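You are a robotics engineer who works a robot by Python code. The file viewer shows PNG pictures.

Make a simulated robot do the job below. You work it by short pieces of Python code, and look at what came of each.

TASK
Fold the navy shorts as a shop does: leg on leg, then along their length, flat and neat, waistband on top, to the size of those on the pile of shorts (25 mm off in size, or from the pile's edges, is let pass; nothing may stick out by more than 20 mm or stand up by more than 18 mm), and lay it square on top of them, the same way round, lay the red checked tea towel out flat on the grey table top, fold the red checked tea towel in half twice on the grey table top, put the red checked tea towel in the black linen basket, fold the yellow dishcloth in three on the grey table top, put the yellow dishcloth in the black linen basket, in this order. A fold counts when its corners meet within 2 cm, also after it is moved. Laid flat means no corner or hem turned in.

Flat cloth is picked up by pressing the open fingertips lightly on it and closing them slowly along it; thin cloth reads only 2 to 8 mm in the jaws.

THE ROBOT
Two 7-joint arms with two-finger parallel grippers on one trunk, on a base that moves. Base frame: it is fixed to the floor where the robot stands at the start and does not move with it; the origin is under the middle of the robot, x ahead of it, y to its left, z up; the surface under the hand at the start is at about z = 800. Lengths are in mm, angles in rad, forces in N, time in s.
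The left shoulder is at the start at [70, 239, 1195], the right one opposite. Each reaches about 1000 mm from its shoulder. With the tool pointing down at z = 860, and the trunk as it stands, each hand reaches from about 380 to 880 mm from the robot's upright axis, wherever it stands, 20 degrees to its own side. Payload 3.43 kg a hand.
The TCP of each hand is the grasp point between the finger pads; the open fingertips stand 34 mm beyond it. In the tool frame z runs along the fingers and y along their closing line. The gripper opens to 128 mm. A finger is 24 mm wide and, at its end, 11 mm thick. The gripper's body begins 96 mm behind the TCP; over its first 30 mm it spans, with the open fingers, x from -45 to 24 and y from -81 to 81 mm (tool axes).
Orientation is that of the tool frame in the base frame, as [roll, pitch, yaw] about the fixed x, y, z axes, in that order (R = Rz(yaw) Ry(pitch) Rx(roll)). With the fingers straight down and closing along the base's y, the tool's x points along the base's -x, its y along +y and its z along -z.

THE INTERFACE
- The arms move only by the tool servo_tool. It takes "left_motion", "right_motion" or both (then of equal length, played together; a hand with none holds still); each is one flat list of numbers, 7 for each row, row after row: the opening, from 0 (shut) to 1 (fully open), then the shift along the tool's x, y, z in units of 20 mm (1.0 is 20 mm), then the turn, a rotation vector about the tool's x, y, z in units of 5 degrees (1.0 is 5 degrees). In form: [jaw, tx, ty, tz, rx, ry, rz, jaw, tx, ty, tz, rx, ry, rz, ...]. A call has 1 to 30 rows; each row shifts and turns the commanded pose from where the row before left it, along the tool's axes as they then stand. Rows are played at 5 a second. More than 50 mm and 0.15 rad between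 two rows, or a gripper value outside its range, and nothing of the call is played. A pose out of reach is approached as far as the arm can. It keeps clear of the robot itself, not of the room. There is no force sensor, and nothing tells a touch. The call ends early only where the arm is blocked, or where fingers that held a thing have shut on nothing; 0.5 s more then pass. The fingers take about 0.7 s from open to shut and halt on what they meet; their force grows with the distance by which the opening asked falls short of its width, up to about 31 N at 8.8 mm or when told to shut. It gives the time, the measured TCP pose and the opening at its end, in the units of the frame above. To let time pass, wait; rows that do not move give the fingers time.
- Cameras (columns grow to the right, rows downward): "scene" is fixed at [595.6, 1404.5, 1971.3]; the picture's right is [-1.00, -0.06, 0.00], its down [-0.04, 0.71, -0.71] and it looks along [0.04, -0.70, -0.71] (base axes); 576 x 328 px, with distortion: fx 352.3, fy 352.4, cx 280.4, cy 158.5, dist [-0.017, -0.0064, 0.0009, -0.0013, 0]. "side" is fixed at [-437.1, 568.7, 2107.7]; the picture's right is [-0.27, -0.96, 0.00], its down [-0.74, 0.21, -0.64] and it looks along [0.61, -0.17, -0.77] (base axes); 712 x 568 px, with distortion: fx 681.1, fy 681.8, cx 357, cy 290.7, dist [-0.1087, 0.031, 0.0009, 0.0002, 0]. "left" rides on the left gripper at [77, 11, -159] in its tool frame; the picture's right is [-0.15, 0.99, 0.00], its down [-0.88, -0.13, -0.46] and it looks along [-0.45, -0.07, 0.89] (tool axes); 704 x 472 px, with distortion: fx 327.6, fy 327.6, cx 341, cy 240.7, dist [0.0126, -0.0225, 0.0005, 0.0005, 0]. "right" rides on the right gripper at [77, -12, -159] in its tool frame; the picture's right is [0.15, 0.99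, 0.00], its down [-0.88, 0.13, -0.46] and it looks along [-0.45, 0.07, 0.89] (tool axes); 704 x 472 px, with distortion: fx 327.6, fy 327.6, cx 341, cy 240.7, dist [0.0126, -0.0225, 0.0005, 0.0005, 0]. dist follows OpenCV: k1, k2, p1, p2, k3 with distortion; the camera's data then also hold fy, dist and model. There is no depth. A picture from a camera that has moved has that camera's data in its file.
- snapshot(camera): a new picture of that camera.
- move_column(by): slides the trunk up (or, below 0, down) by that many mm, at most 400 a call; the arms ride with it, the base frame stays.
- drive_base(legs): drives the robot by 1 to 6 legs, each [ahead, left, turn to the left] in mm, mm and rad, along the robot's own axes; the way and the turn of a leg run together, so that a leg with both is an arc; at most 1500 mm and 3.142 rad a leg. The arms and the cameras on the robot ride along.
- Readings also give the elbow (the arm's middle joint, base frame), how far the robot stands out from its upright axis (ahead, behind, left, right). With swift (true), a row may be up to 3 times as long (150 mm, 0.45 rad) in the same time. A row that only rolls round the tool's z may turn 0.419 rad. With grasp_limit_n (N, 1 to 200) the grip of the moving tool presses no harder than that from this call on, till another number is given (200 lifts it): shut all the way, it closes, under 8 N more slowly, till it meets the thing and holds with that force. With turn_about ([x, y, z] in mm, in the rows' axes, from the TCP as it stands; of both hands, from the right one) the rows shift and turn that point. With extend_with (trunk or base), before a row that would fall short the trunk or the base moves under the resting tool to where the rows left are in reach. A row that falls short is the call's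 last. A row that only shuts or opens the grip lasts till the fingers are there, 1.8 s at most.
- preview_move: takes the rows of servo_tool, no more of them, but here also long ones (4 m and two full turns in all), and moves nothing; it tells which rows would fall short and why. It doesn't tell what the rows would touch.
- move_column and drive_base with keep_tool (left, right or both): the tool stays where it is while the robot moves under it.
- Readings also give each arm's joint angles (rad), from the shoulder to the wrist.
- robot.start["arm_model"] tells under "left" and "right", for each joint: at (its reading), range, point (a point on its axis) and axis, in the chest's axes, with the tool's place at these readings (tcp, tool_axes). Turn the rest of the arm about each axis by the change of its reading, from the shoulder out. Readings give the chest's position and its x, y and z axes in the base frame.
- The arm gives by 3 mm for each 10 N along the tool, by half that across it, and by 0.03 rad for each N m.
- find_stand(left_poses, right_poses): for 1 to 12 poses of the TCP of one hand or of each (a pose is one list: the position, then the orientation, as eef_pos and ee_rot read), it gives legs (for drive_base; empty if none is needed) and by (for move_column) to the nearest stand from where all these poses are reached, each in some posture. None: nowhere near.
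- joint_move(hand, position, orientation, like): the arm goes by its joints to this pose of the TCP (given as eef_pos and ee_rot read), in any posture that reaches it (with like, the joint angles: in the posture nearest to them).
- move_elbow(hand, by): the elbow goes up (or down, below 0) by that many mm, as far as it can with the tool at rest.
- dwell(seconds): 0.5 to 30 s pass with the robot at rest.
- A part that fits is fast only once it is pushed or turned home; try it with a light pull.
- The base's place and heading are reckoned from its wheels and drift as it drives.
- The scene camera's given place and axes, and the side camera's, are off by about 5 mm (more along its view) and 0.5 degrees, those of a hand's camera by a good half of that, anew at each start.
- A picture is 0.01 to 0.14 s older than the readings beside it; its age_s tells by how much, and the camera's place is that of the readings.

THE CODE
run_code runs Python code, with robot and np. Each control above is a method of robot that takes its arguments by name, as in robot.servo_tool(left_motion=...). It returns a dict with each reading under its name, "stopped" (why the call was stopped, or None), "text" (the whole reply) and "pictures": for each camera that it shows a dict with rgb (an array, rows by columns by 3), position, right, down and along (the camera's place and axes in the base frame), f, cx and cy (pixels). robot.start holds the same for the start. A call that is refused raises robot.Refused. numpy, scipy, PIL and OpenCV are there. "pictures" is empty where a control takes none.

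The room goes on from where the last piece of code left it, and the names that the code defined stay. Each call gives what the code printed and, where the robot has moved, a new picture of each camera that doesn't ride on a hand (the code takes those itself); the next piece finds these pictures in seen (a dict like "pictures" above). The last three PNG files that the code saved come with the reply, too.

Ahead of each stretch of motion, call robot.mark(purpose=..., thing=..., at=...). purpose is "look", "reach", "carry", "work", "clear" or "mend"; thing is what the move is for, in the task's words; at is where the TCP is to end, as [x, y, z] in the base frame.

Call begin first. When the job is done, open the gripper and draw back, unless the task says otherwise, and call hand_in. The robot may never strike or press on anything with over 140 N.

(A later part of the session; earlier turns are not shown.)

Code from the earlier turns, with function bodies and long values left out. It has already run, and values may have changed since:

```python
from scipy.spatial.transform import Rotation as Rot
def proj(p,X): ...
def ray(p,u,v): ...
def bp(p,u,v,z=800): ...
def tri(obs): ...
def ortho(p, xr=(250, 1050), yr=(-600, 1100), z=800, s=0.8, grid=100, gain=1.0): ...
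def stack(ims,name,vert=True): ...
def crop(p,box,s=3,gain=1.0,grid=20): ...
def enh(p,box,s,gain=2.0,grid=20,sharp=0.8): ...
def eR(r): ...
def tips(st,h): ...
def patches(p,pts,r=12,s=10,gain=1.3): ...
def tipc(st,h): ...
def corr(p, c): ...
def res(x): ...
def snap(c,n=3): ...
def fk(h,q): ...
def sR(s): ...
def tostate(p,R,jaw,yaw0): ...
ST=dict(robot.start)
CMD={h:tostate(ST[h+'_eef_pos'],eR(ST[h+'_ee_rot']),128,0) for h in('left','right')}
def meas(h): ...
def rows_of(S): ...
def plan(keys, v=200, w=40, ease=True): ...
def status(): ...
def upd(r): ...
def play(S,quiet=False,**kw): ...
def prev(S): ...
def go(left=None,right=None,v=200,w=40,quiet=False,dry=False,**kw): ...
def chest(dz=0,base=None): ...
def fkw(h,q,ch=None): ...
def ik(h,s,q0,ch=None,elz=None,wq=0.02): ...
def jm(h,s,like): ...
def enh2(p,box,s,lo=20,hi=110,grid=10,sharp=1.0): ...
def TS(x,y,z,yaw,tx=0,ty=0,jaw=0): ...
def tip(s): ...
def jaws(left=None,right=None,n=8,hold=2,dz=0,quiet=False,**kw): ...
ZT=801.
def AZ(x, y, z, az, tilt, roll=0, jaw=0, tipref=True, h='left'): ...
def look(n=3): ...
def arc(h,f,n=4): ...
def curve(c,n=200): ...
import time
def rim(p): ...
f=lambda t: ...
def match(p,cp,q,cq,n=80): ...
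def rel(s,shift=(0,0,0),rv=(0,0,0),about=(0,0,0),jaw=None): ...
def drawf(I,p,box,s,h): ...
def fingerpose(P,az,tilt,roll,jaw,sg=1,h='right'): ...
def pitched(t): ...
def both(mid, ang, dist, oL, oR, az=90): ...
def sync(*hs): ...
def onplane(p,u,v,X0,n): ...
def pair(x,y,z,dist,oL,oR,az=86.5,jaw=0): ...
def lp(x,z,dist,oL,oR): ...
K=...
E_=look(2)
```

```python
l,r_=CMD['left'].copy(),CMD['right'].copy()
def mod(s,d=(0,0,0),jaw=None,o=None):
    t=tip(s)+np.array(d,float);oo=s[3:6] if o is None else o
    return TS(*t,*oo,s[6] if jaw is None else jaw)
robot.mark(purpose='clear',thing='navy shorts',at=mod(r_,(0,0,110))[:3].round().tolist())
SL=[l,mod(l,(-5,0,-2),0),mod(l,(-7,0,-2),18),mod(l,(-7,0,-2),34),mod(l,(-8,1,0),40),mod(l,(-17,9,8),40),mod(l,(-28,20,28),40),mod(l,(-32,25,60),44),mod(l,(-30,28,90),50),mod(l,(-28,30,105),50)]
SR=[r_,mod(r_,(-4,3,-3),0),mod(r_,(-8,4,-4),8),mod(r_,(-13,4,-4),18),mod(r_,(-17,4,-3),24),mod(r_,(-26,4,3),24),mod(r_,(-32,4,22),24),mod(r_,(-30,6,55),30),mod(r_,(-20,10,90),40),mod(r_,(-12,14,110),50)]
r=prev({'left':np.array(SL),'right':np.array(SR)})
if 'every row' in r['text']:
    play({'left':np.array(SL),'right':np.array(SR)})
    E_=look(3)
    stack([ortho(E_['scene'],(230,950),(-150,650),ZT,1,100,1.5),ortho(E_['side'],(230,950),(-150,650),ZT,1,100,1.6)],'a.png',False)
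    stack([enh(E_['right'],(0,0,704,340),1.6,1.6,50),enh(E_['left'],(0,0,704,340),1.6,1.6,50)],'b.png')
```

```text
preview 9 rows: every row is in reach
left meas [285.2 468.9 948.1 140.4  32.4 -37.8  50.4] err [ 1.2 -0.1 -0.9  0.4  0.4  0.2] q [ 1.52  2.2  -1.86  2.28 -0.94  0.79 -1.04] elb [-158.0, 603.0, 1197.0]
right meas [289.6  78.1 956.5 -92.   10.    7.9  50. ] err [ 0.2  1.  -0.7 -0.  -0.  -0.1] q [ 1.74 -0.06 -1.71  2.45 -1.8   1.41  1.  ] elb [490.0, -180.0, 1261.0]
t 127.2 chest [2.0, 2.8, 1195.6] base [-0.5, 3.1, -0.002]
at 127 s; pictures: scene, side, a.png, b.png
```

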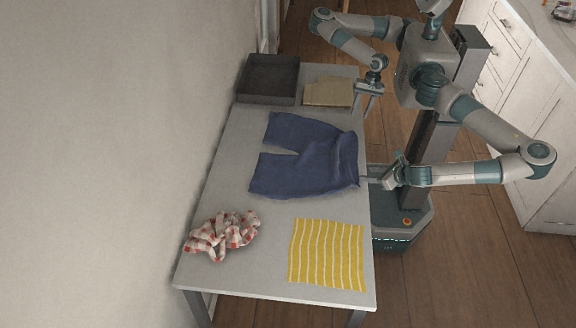

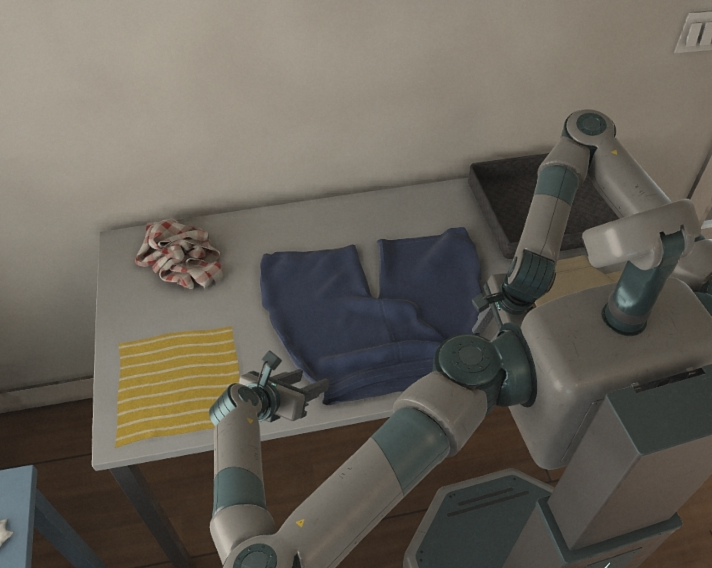

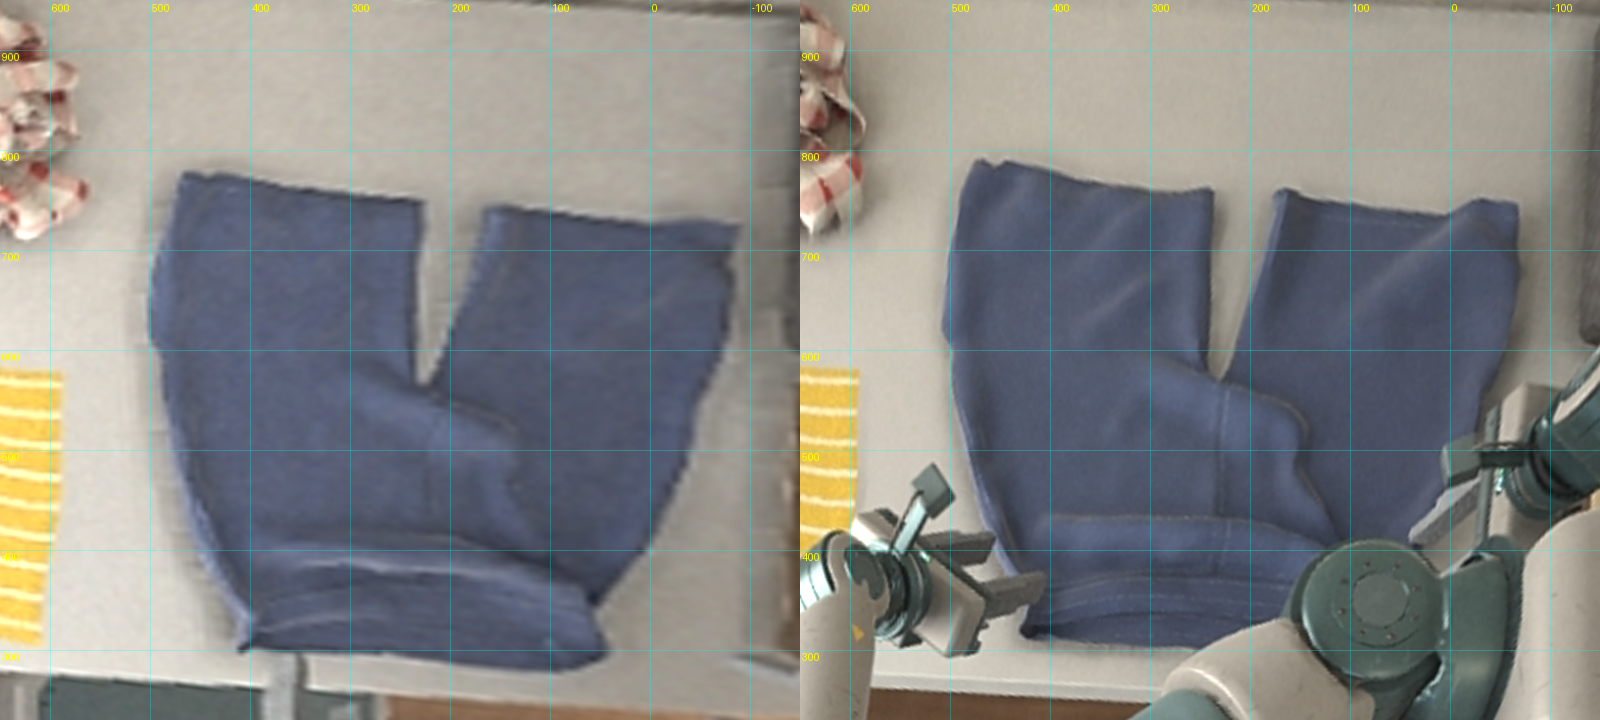

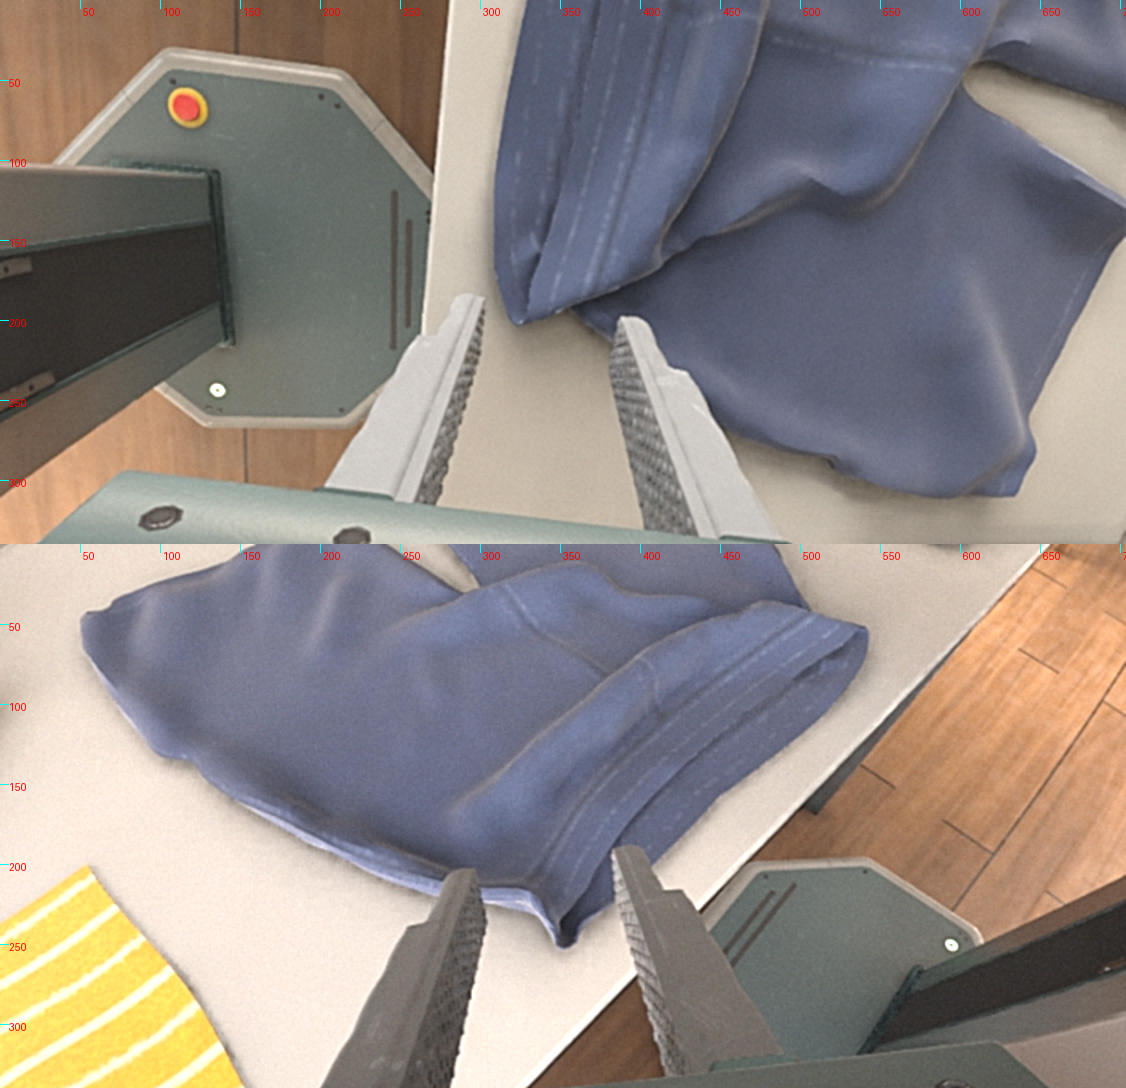

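```python
E_=look(6)
stack([ortho(E_['right'],(260,620),(0,460),812,1.7,50,1.9),ortho(E_['left'],(260,620),(0,460),812,1.7,50,1.9)],'a.png',False)
stack([enh2(E_['right'],(290,0,640,230),3,30,120,20,.8),enh2(E_['left'],(270,0,560,270),2.6,30,120,20,.8)],'b.png')
```

```text
at 127 s; pictures: a.png, b.png
```

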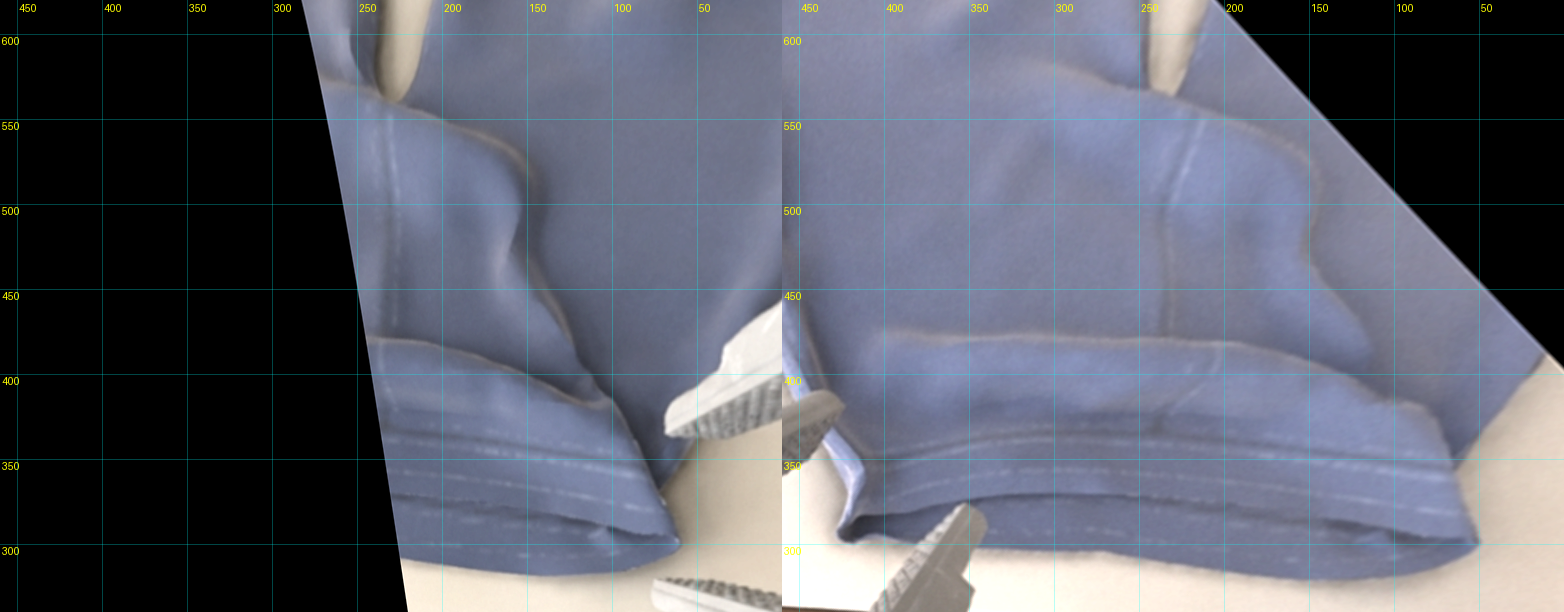

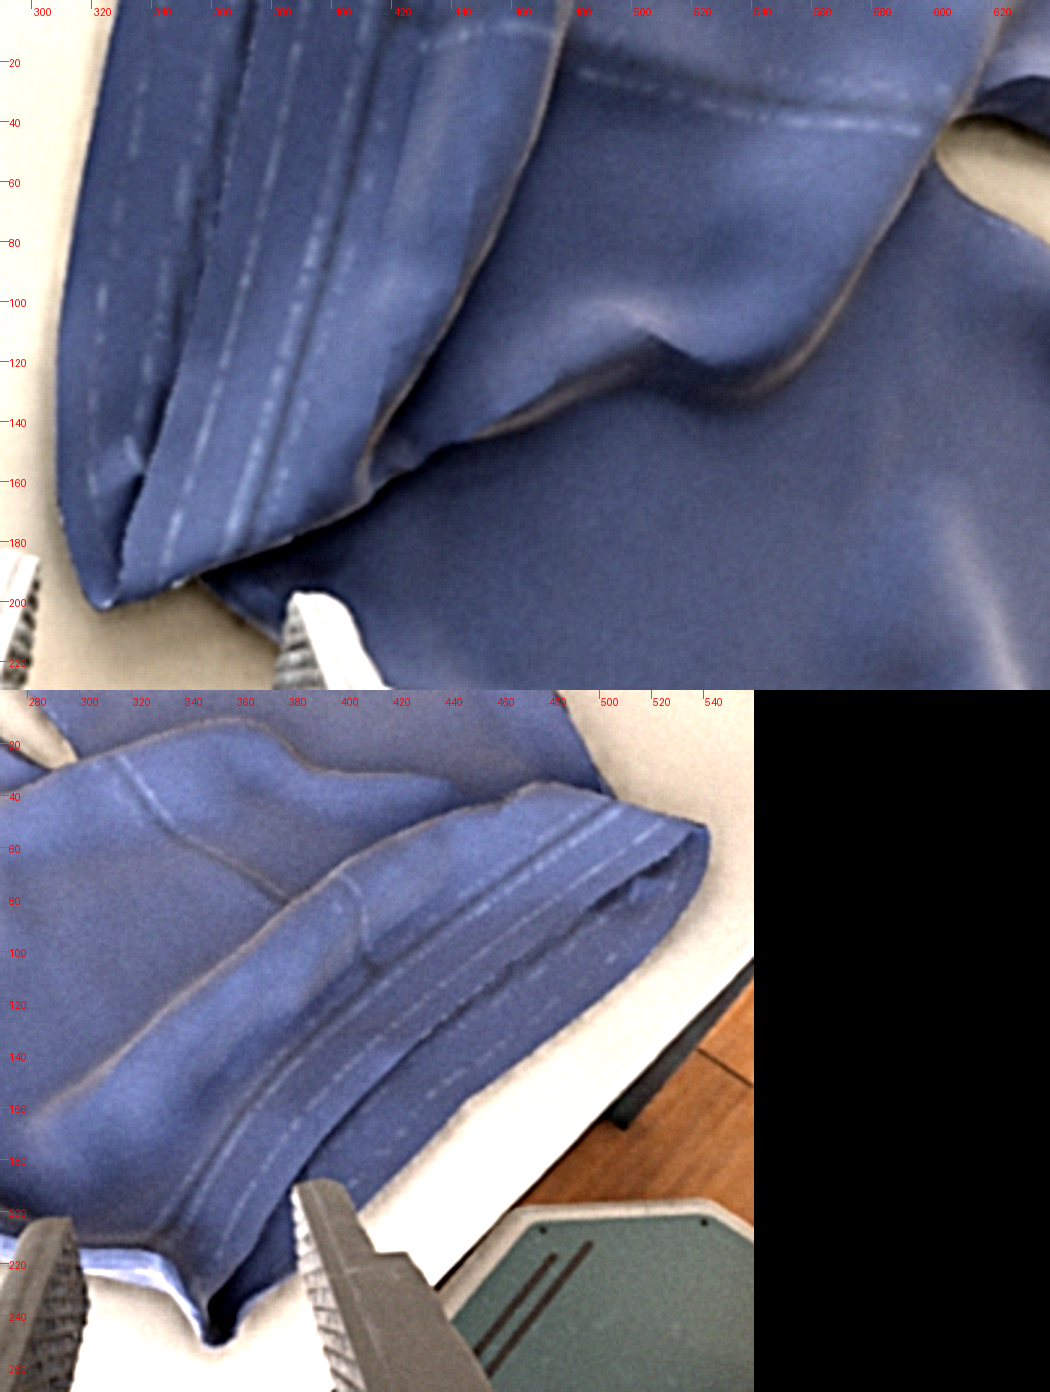

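```python
def chest_at(bx,by,th,dz=0):
    A=Rot.from_euler('z',th,degrees=True).as_matrix();return np.array([bx,by,1195.+dz])+A@[5,0,0],A
QN={'left':np.array([1.5,.6,-1.5,1.5,-1.6,1.5,.5]),'right':np.array([1.5,.5,-1.5,1.5,-1.6,1.5,-.5])}
def segd(a,b,c,d):
    t=np.linspace(0,1,9)[:,None];P=a+(b-a)*t;Q=c+(d-c)*t;return np.linalg.norm(P[:,None]-Q[None],axis=2).min()
def evalstand(ch,pairs):
    worst=0;dm=1e9;out=[]
    for l,r in pairs:
        ch_={}
        for h,s in(('left',l),('right',r)):
            if s is None: continue
            q,e1,e2,el=ik(h,s,QN[h],ch);worst=max(worst,e1+200*e2);p,R,pts,_=fkw(h,q,ch);ch_[h]=[pts[1],pts[3],pts[5],p];out.append((h,q.round(2),round(e1)))
        if len(ch_)==2:
            dm=min(dm,min(segd(ch_['left'][i],ch_['left'][i+1],ch_['right'][j],ch_['right'][j+1]) for i in range(3) for j in range(3)))
    return worst,dm,out
fold=[(TS(762,462,803,180,12,0),TS(330,408,803,0,0,0)),(TS(755,200,1030,180,15,0),TS(325,236,960,0,0,0)),(TS(735,-65,825,180,15,0),TS(322,58,825,0,0,10))]
t0=time.time()
for bx,by,th in[(0,150,0),(0,200,0),(0,200,-10),(30,250,-10),(30,250,-20),(30,300,-20),(0,300,-30),(50,350,-30),(-50,200,0),(50,200,0),(0,250,-10),(0,300,-15)]:
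    w_,dm,out=evalstand(chest_at(bx,by,th),fold);print(bx,by,th,round(w_),round(dm),[(o[0][0],o[1][1],o[1][3],o[2]) for o in out])
print(time.time()-t0)
```

```text
0 150 0 26 158 [('l', np.float64(0.68), np.float64(1.3), 0), ('r', np.float64(-0.37), np.float64(1.63), 0), ('l', np.float64(0.28), np.float64(1.31), 0), ('r', np.float64(-0.01), np.float64(2.19), 0), ('l', np.float64(-0.38), np.float64(0.59), 1), ('r', np.float64(0.5), np.float64(2.49), 12)]
0 200 0 40 180 [('l', np.float64(0.61), np.float64(1.31), 0), ('r', np.float64(-0.27), np.float64(1.79), 0), ('l', np.float64(0.17), np.float64(1.23), 0), ('r', np.float64(0.1), np.float64(2.31), 0), ('l', np.float64(-0.38), np.float64(0.67), 19), ('r', np.float64(0.66), np.float64(2.49), 18)]
0 200 -10 3 175 [('l', np.float64(0.88), np.float64(1.49), 0), ('r', np.float64(-0.38), np.float64(1.69), 2), ('l', np.float64(0.43), np.float64(1.44), 0), ('r', np.float64(-0.04), np.float64(2.2), 0), ('l', np.float64(-0.25), np.float64(0.66), 0), ('r', np.float64(0.6), np.float64(2.49), 0)]
30 250 -10 32 191 [('l', np.float64(0.85), np.float64(1.62), 0), ('r', np.float64(-0.34), np.float64(1.89), 0), ('l', np.float64(0.35), np.float64(1.47), 0), ('r', np.float64(0.05), np.float64(2.37), 0), ('l', np.float64(-0.38), np.float64(0.53), 1), ('r', np.float64(0.66), np.float64(2.49), 15)]
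30 250 -20 16 183 [('l', np.float64(1.11), np.float64(1.76), 0), ('r', np.float64(-0.38), np.float64(1.84), 8), ('l', np.float64(0.6), np.float64(1.64), 0), ('r', np.float64(-0.08), np.float64(2.26), 0), ('l', np.float64(-0.06), np.float64(0.92), 0), ('r', np.float64(0.58), np.float64(2.47), 0)]
30 300 -20 0 196 [('l', np.float64(1.02), np.float64(1.75), 0), ('r', np.float64(-0.36), np.float64(1.93), 0), ('l', np.float64(0.48), np.float64(1.55), 0), ('r', np.float64(0.05), np.float64(2.35), 0), ('l', np.float64(-0.25), np.float64(0.57), 0), ('r', np.float64(0.74), np.float64(2.47), 0)]
0 300 -30 21 198 [('l', np.float64(1.24), np.float64(1.76), 0), ('r', np.float64(-0.38), np.float64(1.82), 10), ('l', np.float64(0.72), np.float64(1.61), 0), ('r', np.float64(-0.08), np.float64(2.16), 0), ('l', np.float64(0.05), np.float64(0.81), 0), ('r', np.float64(0.51), np.float64(2.25), 0)]
50 350 -30 0 192 [('l', np.float64(1.2), np.float64(1.93), 0), ('r', np.float64(-0.38), np.float64(2.01), 0), ('l', np.float64(0.63), np.float64(1.68), 0), ('r', np.float64(0.05), np.float64(2.36), 0), ('l', np.float64(-0.08), np.float64(0.75), 0), ('r', np.float64(0.7), np.float64(2.37), 0)]
-50 200 0 70 171 [('l', np.float64(0.49), np.float64(1.04), 0), ('r', np.float64(-0.23), np.float64(1.7), 0), ('l', np.float64(0.08), np.float64(0.95), 0), ('r', np.float64(0.16), np.float64(2.2), 0), ('l', np.float64(-0.38), np.float64(0.57), 34), ('r', np.float64(0.79), np.float64(2.48), 0)]
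50 200 0 81 175 [('l', np.float64(0.7), np.float64(1.54), 0), ('r', np.float64(-0.32), np.float64(1.88), 0), ('l', np.float64(0.23), np.float64(1.45), 0), ('r', np.float64(0.02), np.float64(2.41), 0), ('l', np.float64(-0.38), np.float64(0.79), 7), ('r', np.float64(0.62), np.float64(2.49), 38)]
0 250 -10 18 195 [('l', np.float64(0.8), np.float64(1.5), 0), ('r', np.float64(-0.31), np.float64(1.83), 0), ('l', np.float64(0.32), np.float64(1.35), 0), ('r', np.float64(0.08), np.float64(2.3), 0), ('l', np.float64(-0.38), np.float64(0.46), 8), ('r', np.float64(0.69), np.float64(2.49), 3)]
0 300 -15 28 215 [('l', np.float64(0.85), np.float64(1.57), 0), ('r', np.float64(-0.27), np.float64(1.92), 0), ('l', np.float64(0.33), np.float64(1.34), 0), ('r', np.float64(0.14), np.float64(2.33), 0), ('l', np.float64(-0.38), np.float64(0.38), 13), ('r', np.float64(0.81), np.float64(2.44), 0)]
4.522106885910034
at 127 s; pictures: none, as the robot has not moved
```

```python
f2=[(TS(320,212,803,90,0,-22),TS(312,72,803,-90,0,22)),(TS(570,200,1080,90,10,-22),TS(562,60,1080,-90,10,22)),(TS(825,182,835,90,25,-22),TS(817,42,835,-90,35,22))]
for bx,by,th,dz in[(30,310,-24,0),(30,310,-24,60),(40,330,-26,0),(40,330,-26,50),(50,310,-22,60),(20,290,-20,50),(50,350,-30,0),(60,330,-26,60)]:
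    w_,dm,out=evalstand(chest_at(bx,by,th,dz),fold+f2);print(bx,by,th,dz,round(w_),round(dm),[(o[0][0],float(o[1][1]),float(o[1][3]),o[2]) for o in out])
```

```text
30 310 -24 0 55 148 [('l', 1.1, 1.8, 0), ('r', -0.38, 1.92, 0), ('l', 0.56, 1.6, 0), ('r', 0.02, 2.32, 0), ('l', -0.15, 0.68, 0), ('r', 0.69, 2.41, 0), ('l', 0.05, 2.49, 28), ('r', 0.82, 2.37, 0), ('l', 0.78, 2.22, 0), ('r', 0.49, 1.75, 0), ('l', 0.71, 1.61, 0), ('r', 0.21, 1.05, 0)]
30 310 -24 60 17 160 [('l', 1.07, 1.73, 0), ('r', -0.37, 1.86, 0), ('l', 0.57, 1.62, 0), ('r', 0.03, 2.33, 0), ('l', -0.2, 0.54, 0), ('r', 0.67, 2.34, 0), ('l', 0.15, 2.49, 10), ('r', 0.8, 2.29, 0), ('l', 0.8, 2.26, 0), ('r', 0.51, 1.79, 0), ('l', 0.68, 1.54, 0), ('r', 0.17, 0.94, 0)]
40 330 -26 0 53 147 [('l', 1.13, 1.85, 0), ('r', -0.37, 1.98, 0), ('l', 0.57, 1.62, 0), ('r', 0.05, 2.36, 0), ('l', -0.15, 0.67, 0), ('r', 0.71, 2.4, 0), ('l', -0.04, 2.49, 27), ('r', 0.84, 2.36, 0), ('l', 0.77, 2.24, 0), ('r', 0.49, 1.74, 0), ('l', 0.73, 1.64, 0), ('r', 0.2, 1.03, 0)]
40 330 -26 50 22 157 [('l', 1.1, 1.8, 0), ('r', -0.37, 1.93, 0), ('l', 0.58, 1.65, 0), ('r', 0.05, 2.36, 0), ('l', -0.19, 0.57, 0), ('r', 0.7, 2.35, 0), ('l', 0.05, 2.49, 13), ('r', 0.83, 2.29, 0), ('l', 0.78, 2.28, 0), ('r', 0.51, 1.77, 0), ('l', 0.7, 1.59, 0), ('r', 0.16, 0.94, 0)]
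50 310 -22 60 20 159 [('l', 1.04, 1.78, 0), ('r', -0.36, 1.92, 0), ('l', 0.53, 1.66, 0), ('r', 0.04, 2.4, 0), ('l', -0.23, 0.6, 0), ('r', 0.72, 2.42, 0), ('l', 0.05, 2.49, 12), ('r', 0.87, 2.36, 0), ('l', 0.74, 2.29, 0), ('r', 0.59, 1.89, 0), ('l', 0.65, 1.58, 0), ('r', 0.28, 1.11, 0)]
20 290 -20 50 18 160 [('l', 1.0, 1.66, 0), ('r', -0.37, 1.84, 0), ('l', 0.51, 1.56, 0), ('r', 0.03, 2.31, 0), ('l', -0.28, 0.44, 0), ('r', 0.68, 2.38, 0), ('l', 0.17, 2.49, 10), ('r', 0.82, 2.34, 0), ('l', 0.76, 2.21, 0), ('r', 0.56, 1.83, 0), ('l', 0.62, 1.48, 0), ('r', 0.24, 1.03, 0)]
50 350 -30 0 56 144 [('l', 1.2, 1.93, 0), ('r', -0.38, 2.01, 0), ('l', 0.63, 1.68, 0), ('r', 0.05, 2.36, 0), ('l', -0.08, 0.75, 0), ('r', 0.7, 2.37, 0), ('l', -0.09, 2.49, 29), ('r', 0.81, 2.32, 0), ('l', 0.79, 2.28, 0), ('r', 0.45, 1.69, 0), ('l', 0.79, 1.71, 0), ('r', 0.12, 0.95, 0)]
60 330 -26 60 23 157 [('l', 1.11, 1.86, 0), ('r', -0.37, 1.96, 0), ('l', 0.59, 1.71, 0), ('r', 0.04, 2.41, 0), ('l', -0.16, 0.68, 0), ('r', 0.71, 2.39, 0), ('l', -0.01, 2.49, 14), ('r', 0.85, 2.33, 0), ('l', 0.76, 2.33, 0), ('r', 0.55, 1.85, 0), ('l', 0.71, 1.64, 0), ('r', 0.22, 1.05, 0)]
at 127 s; pictures: none, as the robot has not moved
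```

```python
def drive_to(x,y,thd,keep=None):
    bx,by,th=ST['robot x, y, heading'];dth=np.radians(thd)-th
    v=Rot.from_euler('z',-(th+dth/2)).as_matrix()[:2,:2]@np.array([x-bx,y-by])/np.sinc(dth/2/np.pi)
    kw={'keep_tool':keep} if keep else {}
    r=robot.drive_base(legs=[[float(v[0]),float(v[1]),float(dth)]],**kw);upd(r)
    for h in CMD:
        if keep not in(h,'both'): CMD[h][3]+=np.degrees(dth)
    sync('left','right');status()
def column(by,keep=None):
    kw={'keep_tool':keep} if keep else {}
    upd(robot.move_column(by=float(by),**kw));sync('left','right');status()
robot.mark(purpose='reach',thing='navy shorts',at=[340,270,1015])
drive_to(30,310,-24)
column(60)
G_=look(4)
stack([ortho(G_['right'],(230,950),(-150,650),ZT+5,1,100,1.6),ortho(G_['left'],(230,950),(-150,950),ZT+5,1,100,1.6)],'a.png',False)
```

```text
left meas [478.7 626.3 947.6 116.8  14.5 -47.7  50.4] err [0. 0. 0. 0. 0. 0.] q [ 1.52  2.2  -1.86  2.28 -0.94  0.79 -1.04] elb [125.0, 925.0, 1198.0]
right meas [ 326.4  265.2  956.5 -115.5   12.3    3.1   50. ] err [0. 0. 0. 0. 0. 0.] q [ 1.74 -0.06 -1.71  2.45 -1.8   1.41  1.01] elb [407.0, -54.0, 1261.0]
t 129.2 chest [33.5, 313.6, 1195.6] base [30.1, 303.9, -0.409]
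left meas [ 478.5  625.1 1007.6  116.8   14.6  -47.6   50.4] err [0. 0. 0. 0. 0. 0.] q [ 1.52  2.2  -1.86  2.28 -0.93  0.79 -1.04] elb [125.0, 925.0, 1257.0]
right meas [ 326.2  264.  1016.1 -115.5   12.3    3.3   50. ] err [0. 0. 0. 0. 0. 0.] q [ 1.74 -0.06 -1.7   2.45 -1.79  1.41  1.  ] elb [407.0, -53.0, 1321.0]
t 130.7 chest [32.4, 309.9, 1253.7] base [29.9, 303.7, -0.409]
at 131 s; pictures: scene, side, a.png
```

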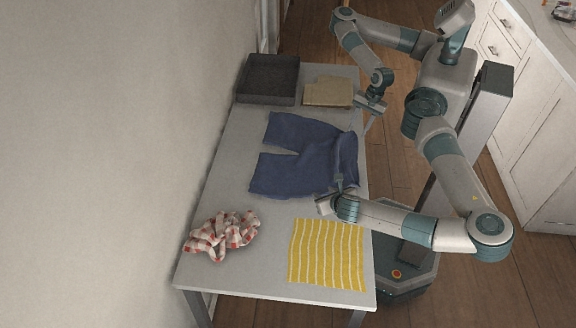

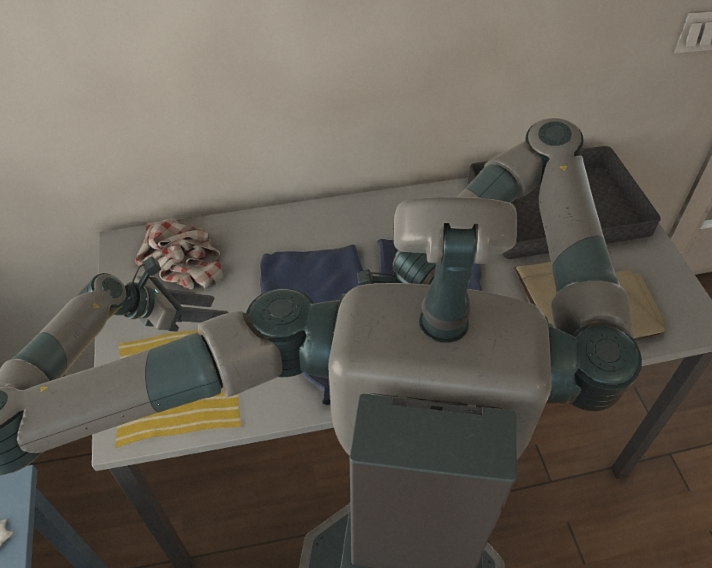

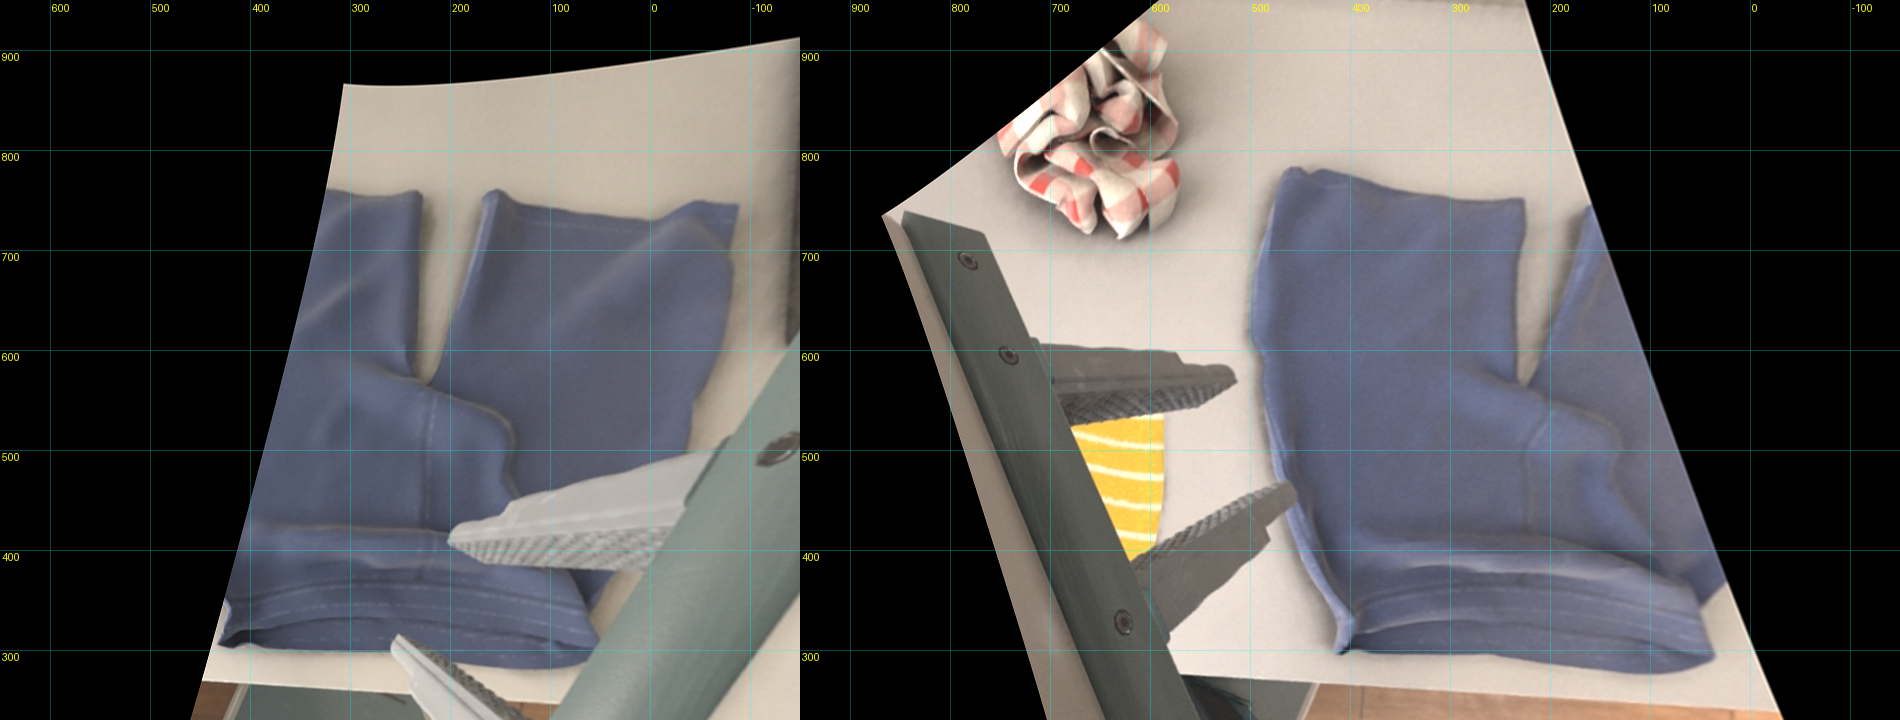

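```python
robot.mark(purpose='reach',thing='navy shorts',at=TS(350,212,810,-93,0,25)[:3].round().tolist())
go(right=[TS(348,225,880,-98,3,20,0),TS(350,212,815,-93,0,25,0)],v=[170,100],quiet=True)
e0=(meas('right')-CMD['right'])[:3];print(e0)
def touch(h,dzs,thr=0.5):
    e0=(meas(h)-CMD[h])[2]
    for dz in dzs:
        b=CMD[h].copy();b[2]-=dz;play({h:np.array([CMD[h],b])},True);e=(meas(h)-CMD[h])[2]-e0;print('tip',tip(CMD[h]).round(1),'extra',round(e,2))
        if e>thr: break
touch('right',[5,2])
H_=snap('right',3);ortho(H_,(250,600),(50,400),808,2.4,50,1.7).save('a.png')
```

```text
[-0.5  -0.23  0.69]
tip [350. 212. 810.] extra 1.1
at 134 s; pictures: scene, side, a.png
```

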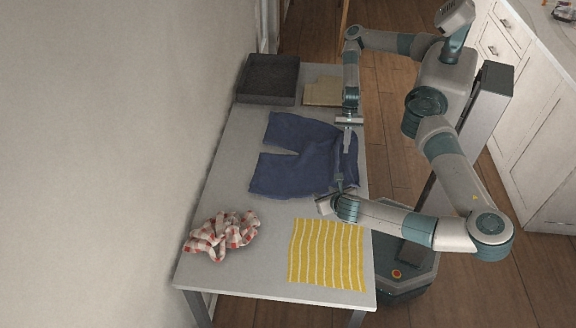

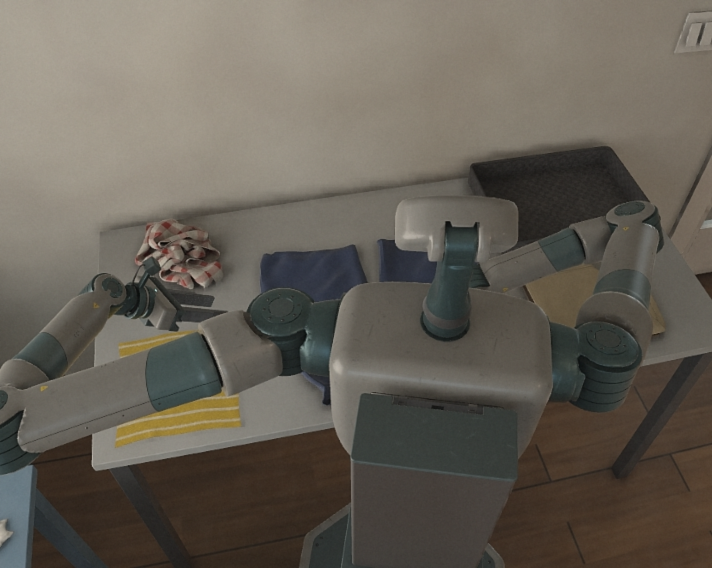

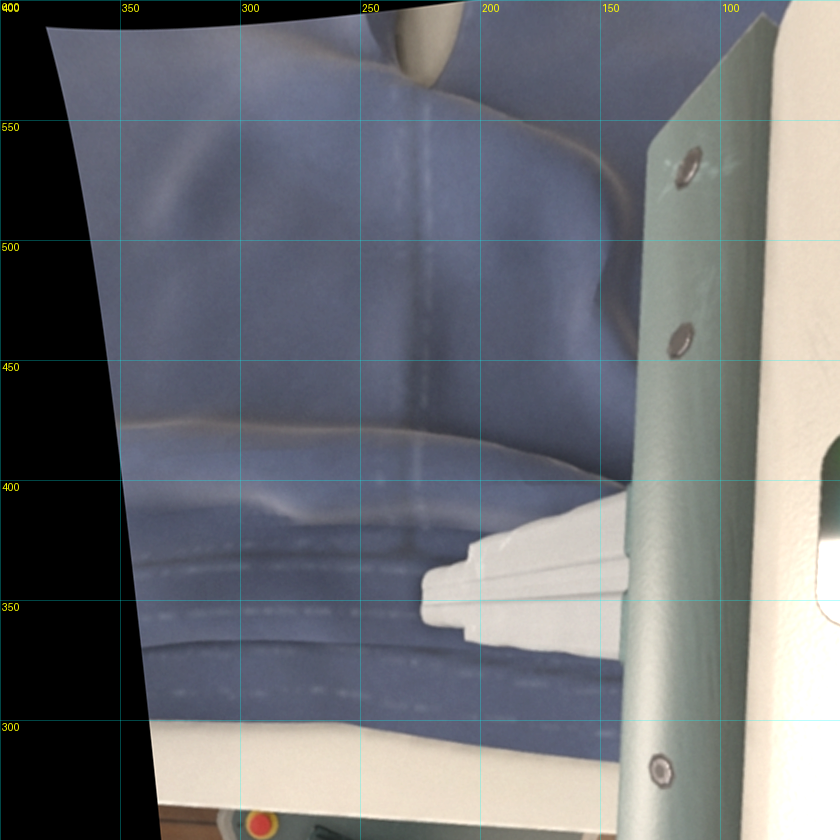

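```python
print(ST['right_elbow'])
robot.mark(purpose='work',thing='navy shorts',at=mod(CMD['right'],(-42,0,0))[:3].round().tolist())
go(right=[mod(CMD['right'],(-42,1,0))],v=45)
H_=look(3);stack([ortho(H_['right'],(230,600),(50,400),808,2.,50,1.7),ortho(H_['left'],(230,800),(0,520),808,1.5,50,1.7)],'a.png',False)
```

```text
[310.0, -220.0, 1167.0]
left meas [ 478.   624.8 1008.1  116.8   14.6  -47.6   50.4] err [-0.5 -0.3  0.5  0.   0.   0. ] q [ 1.52  2.2  -1.86  2.28 -0.93  0.8  -1.05] elb [125.0, 925.0, 1257.0]
right meas [307.9 198.5 842.5 -93.    0.1  25.    0. ] err [-0.1 -0.1  1.7 -0.   0.1  0. ] q [ 1.34  0.41 -2.03  2.34 -2.16  0.91  0.13] elb [298.0, -227.0, 1149.0]
t 135.4 chest [31.9, 308.9, 1255.6] base [29.9, 303.7, -0.409]
at 135 s; pictures: scene, side, a.png
```

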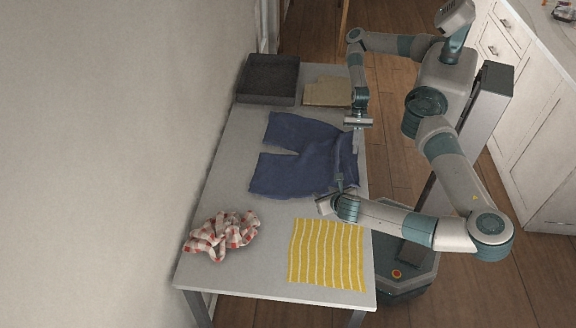

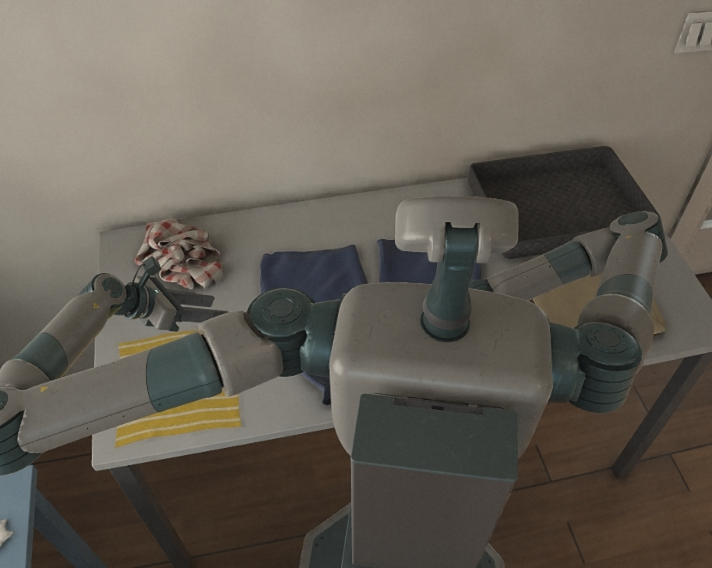

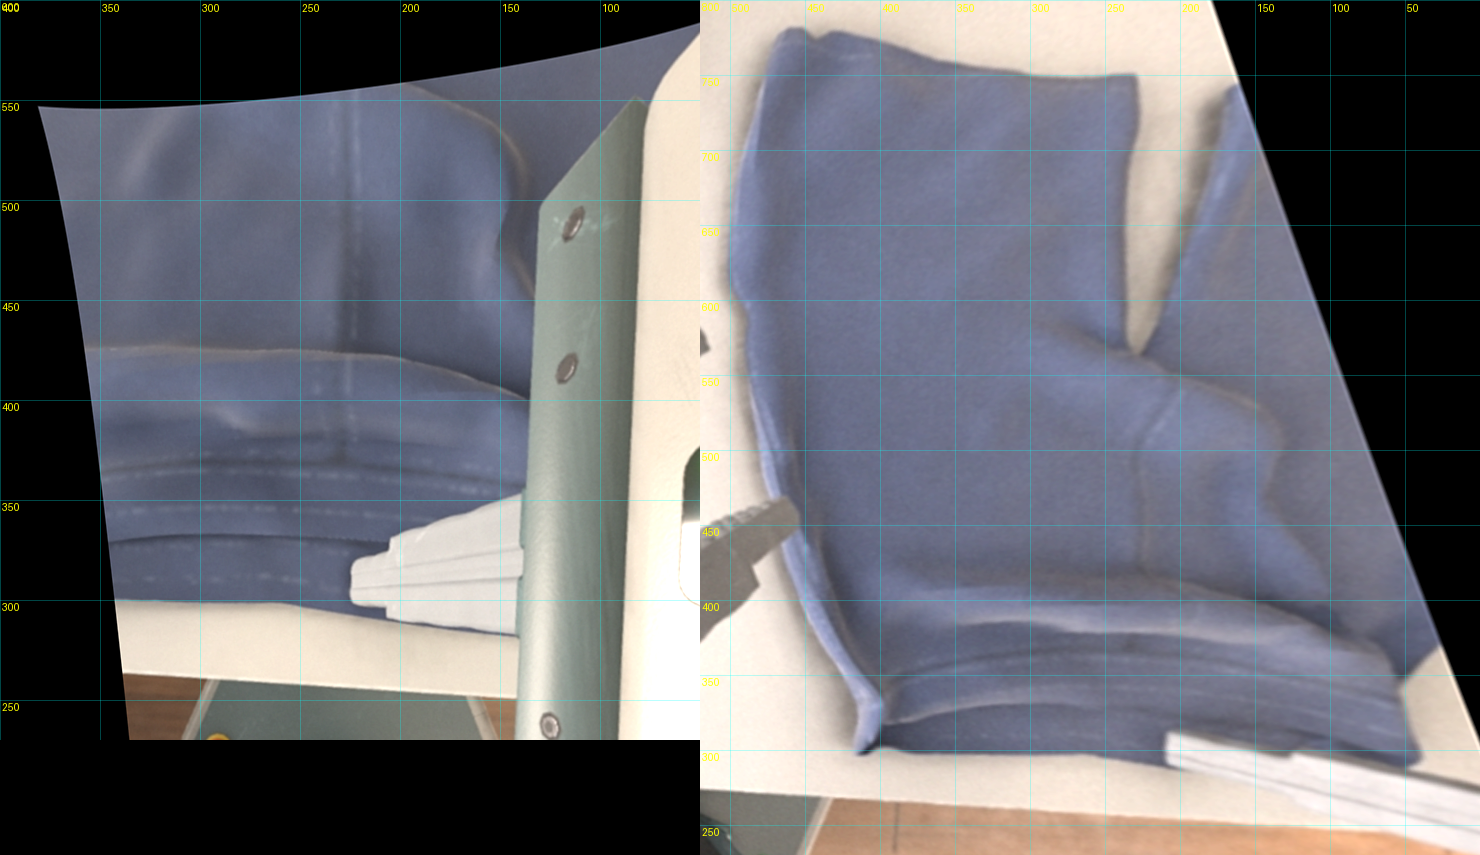

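```python
robot.mark(purpose='mend',thing='navy shorts',at=TS(351,212,806,-93,0,25)[:3].round().tolist())
go(right=[TS(318,212,820,-93,0,25,0),TS(345,212,820,-93,0,25,0),TS(351,212,807,-93,0,25,0)],v=70,quiet=True)
print(tip(meas('right')),tip(CMD['right']))
def touch(h,dzs):
    for dz in dzs:
        z0=tip(meas(h))[2]
        b=CMD[h].copy();b[2]-=dz;play({h:np.array([CMD[h],b])},True);z1=tip(meas(h))[2];print('cmd',tip(CMD[h])[2].round(1),'meas',z1.round(1))
        if z0-z1<.5*dz: break
if tip(meas('right'))[2]-807<2.5: touch('right',[1.5,1.5,1.5])
H_=look(2);stack([ortho(H_['right'],(230,600),(50,400),808,2.,50,1.7),enh(H_['right'],(250,120,450,280),4,1.8)],'a.png',False)
```

```text
[350.43 211.68 808.39] [351. 212. 807.]
cmd 805.5 meas 807.7
at 137 s; pictures: scene, side, a.png
```

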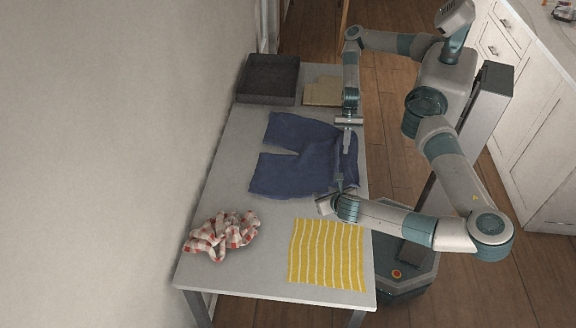

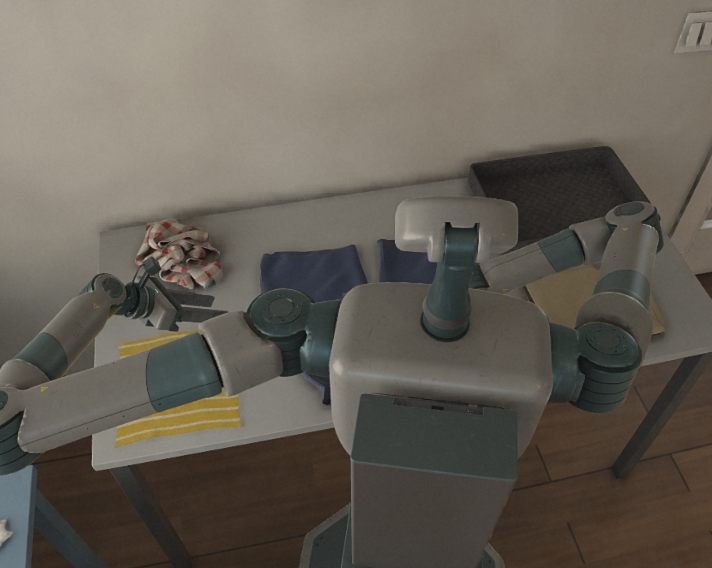

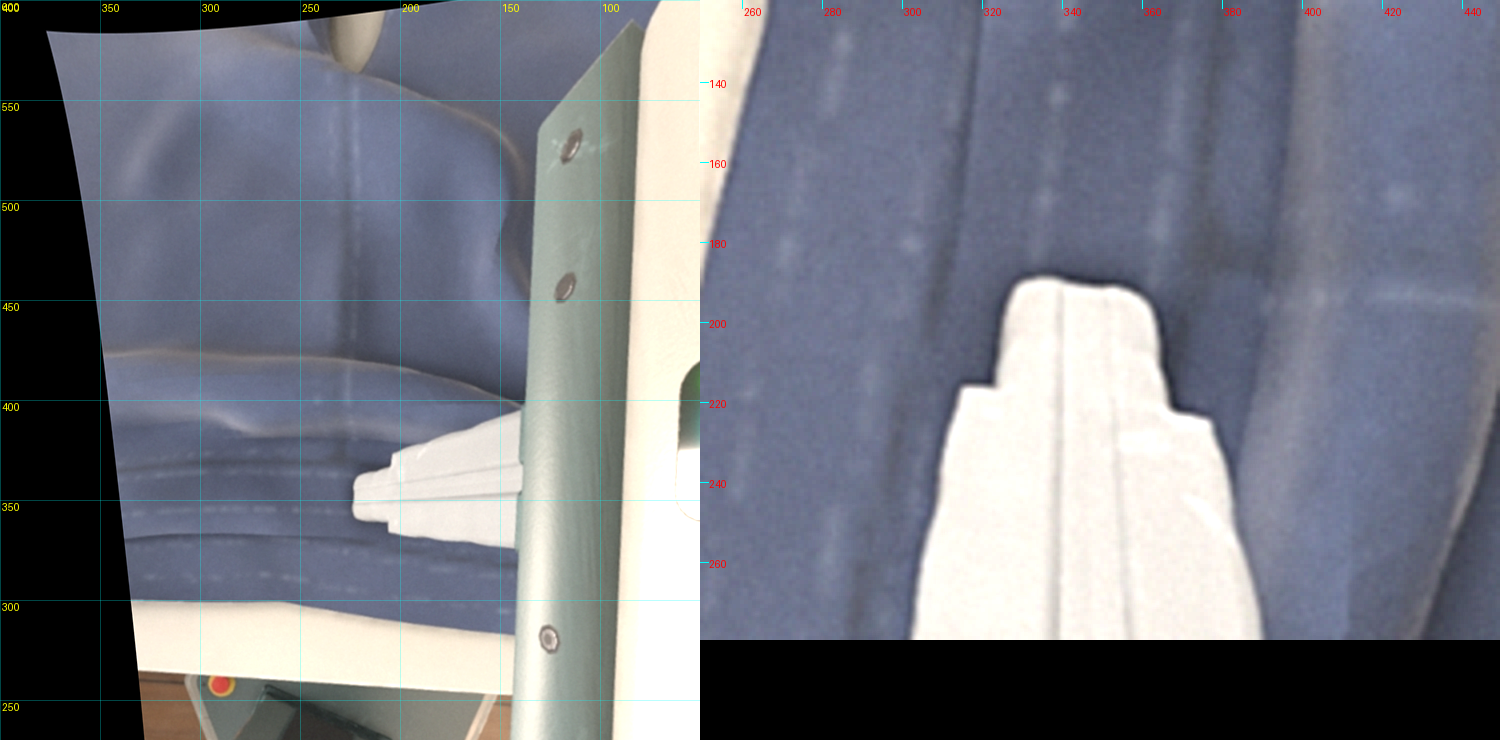

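```python
robot.mark(purpose='work',thing='navy shorts',at=mod(CMD['right'],(-40,0,0))[:3].round().tolist())
go(right=[mod(CMD['right'],(-38,1,0))],v=40)
H_=look(3);stack([ortho(H_['right'],(230,600),(50,400),804,2.,50,1.7),ortho(H_['left'],(230,800),(0,520),804,1.5,50,1.7)],'a.png',False)
```

```text
left meas [ 478.2  624.9 1007.9  116.8   14.5  -47.6   50.4] err [-0.3 -0.2  0.3  0.1 -0.  -0. ] q [ 1.52  2.2  -1.86  2.28 -0.93  0.8  -1.05] elb [125.0, 925.0, 1257.0]
right meas [313.  198.8 838.8 -93.1   0.3  25.    0. ] err [ 0.   0.2  2.5 -0.1  0.3  0. ] q [ 1.34  0.41 -2.04  2.32 -2.16  0.9   0.12] elb [299.0, -226.0, 1149.0]
t 138.8 chest [32.1, 309.1, 1255.6] base [30.0, 303.7, -0.409]
at 139 s; pictures: scene, side, a.png
```

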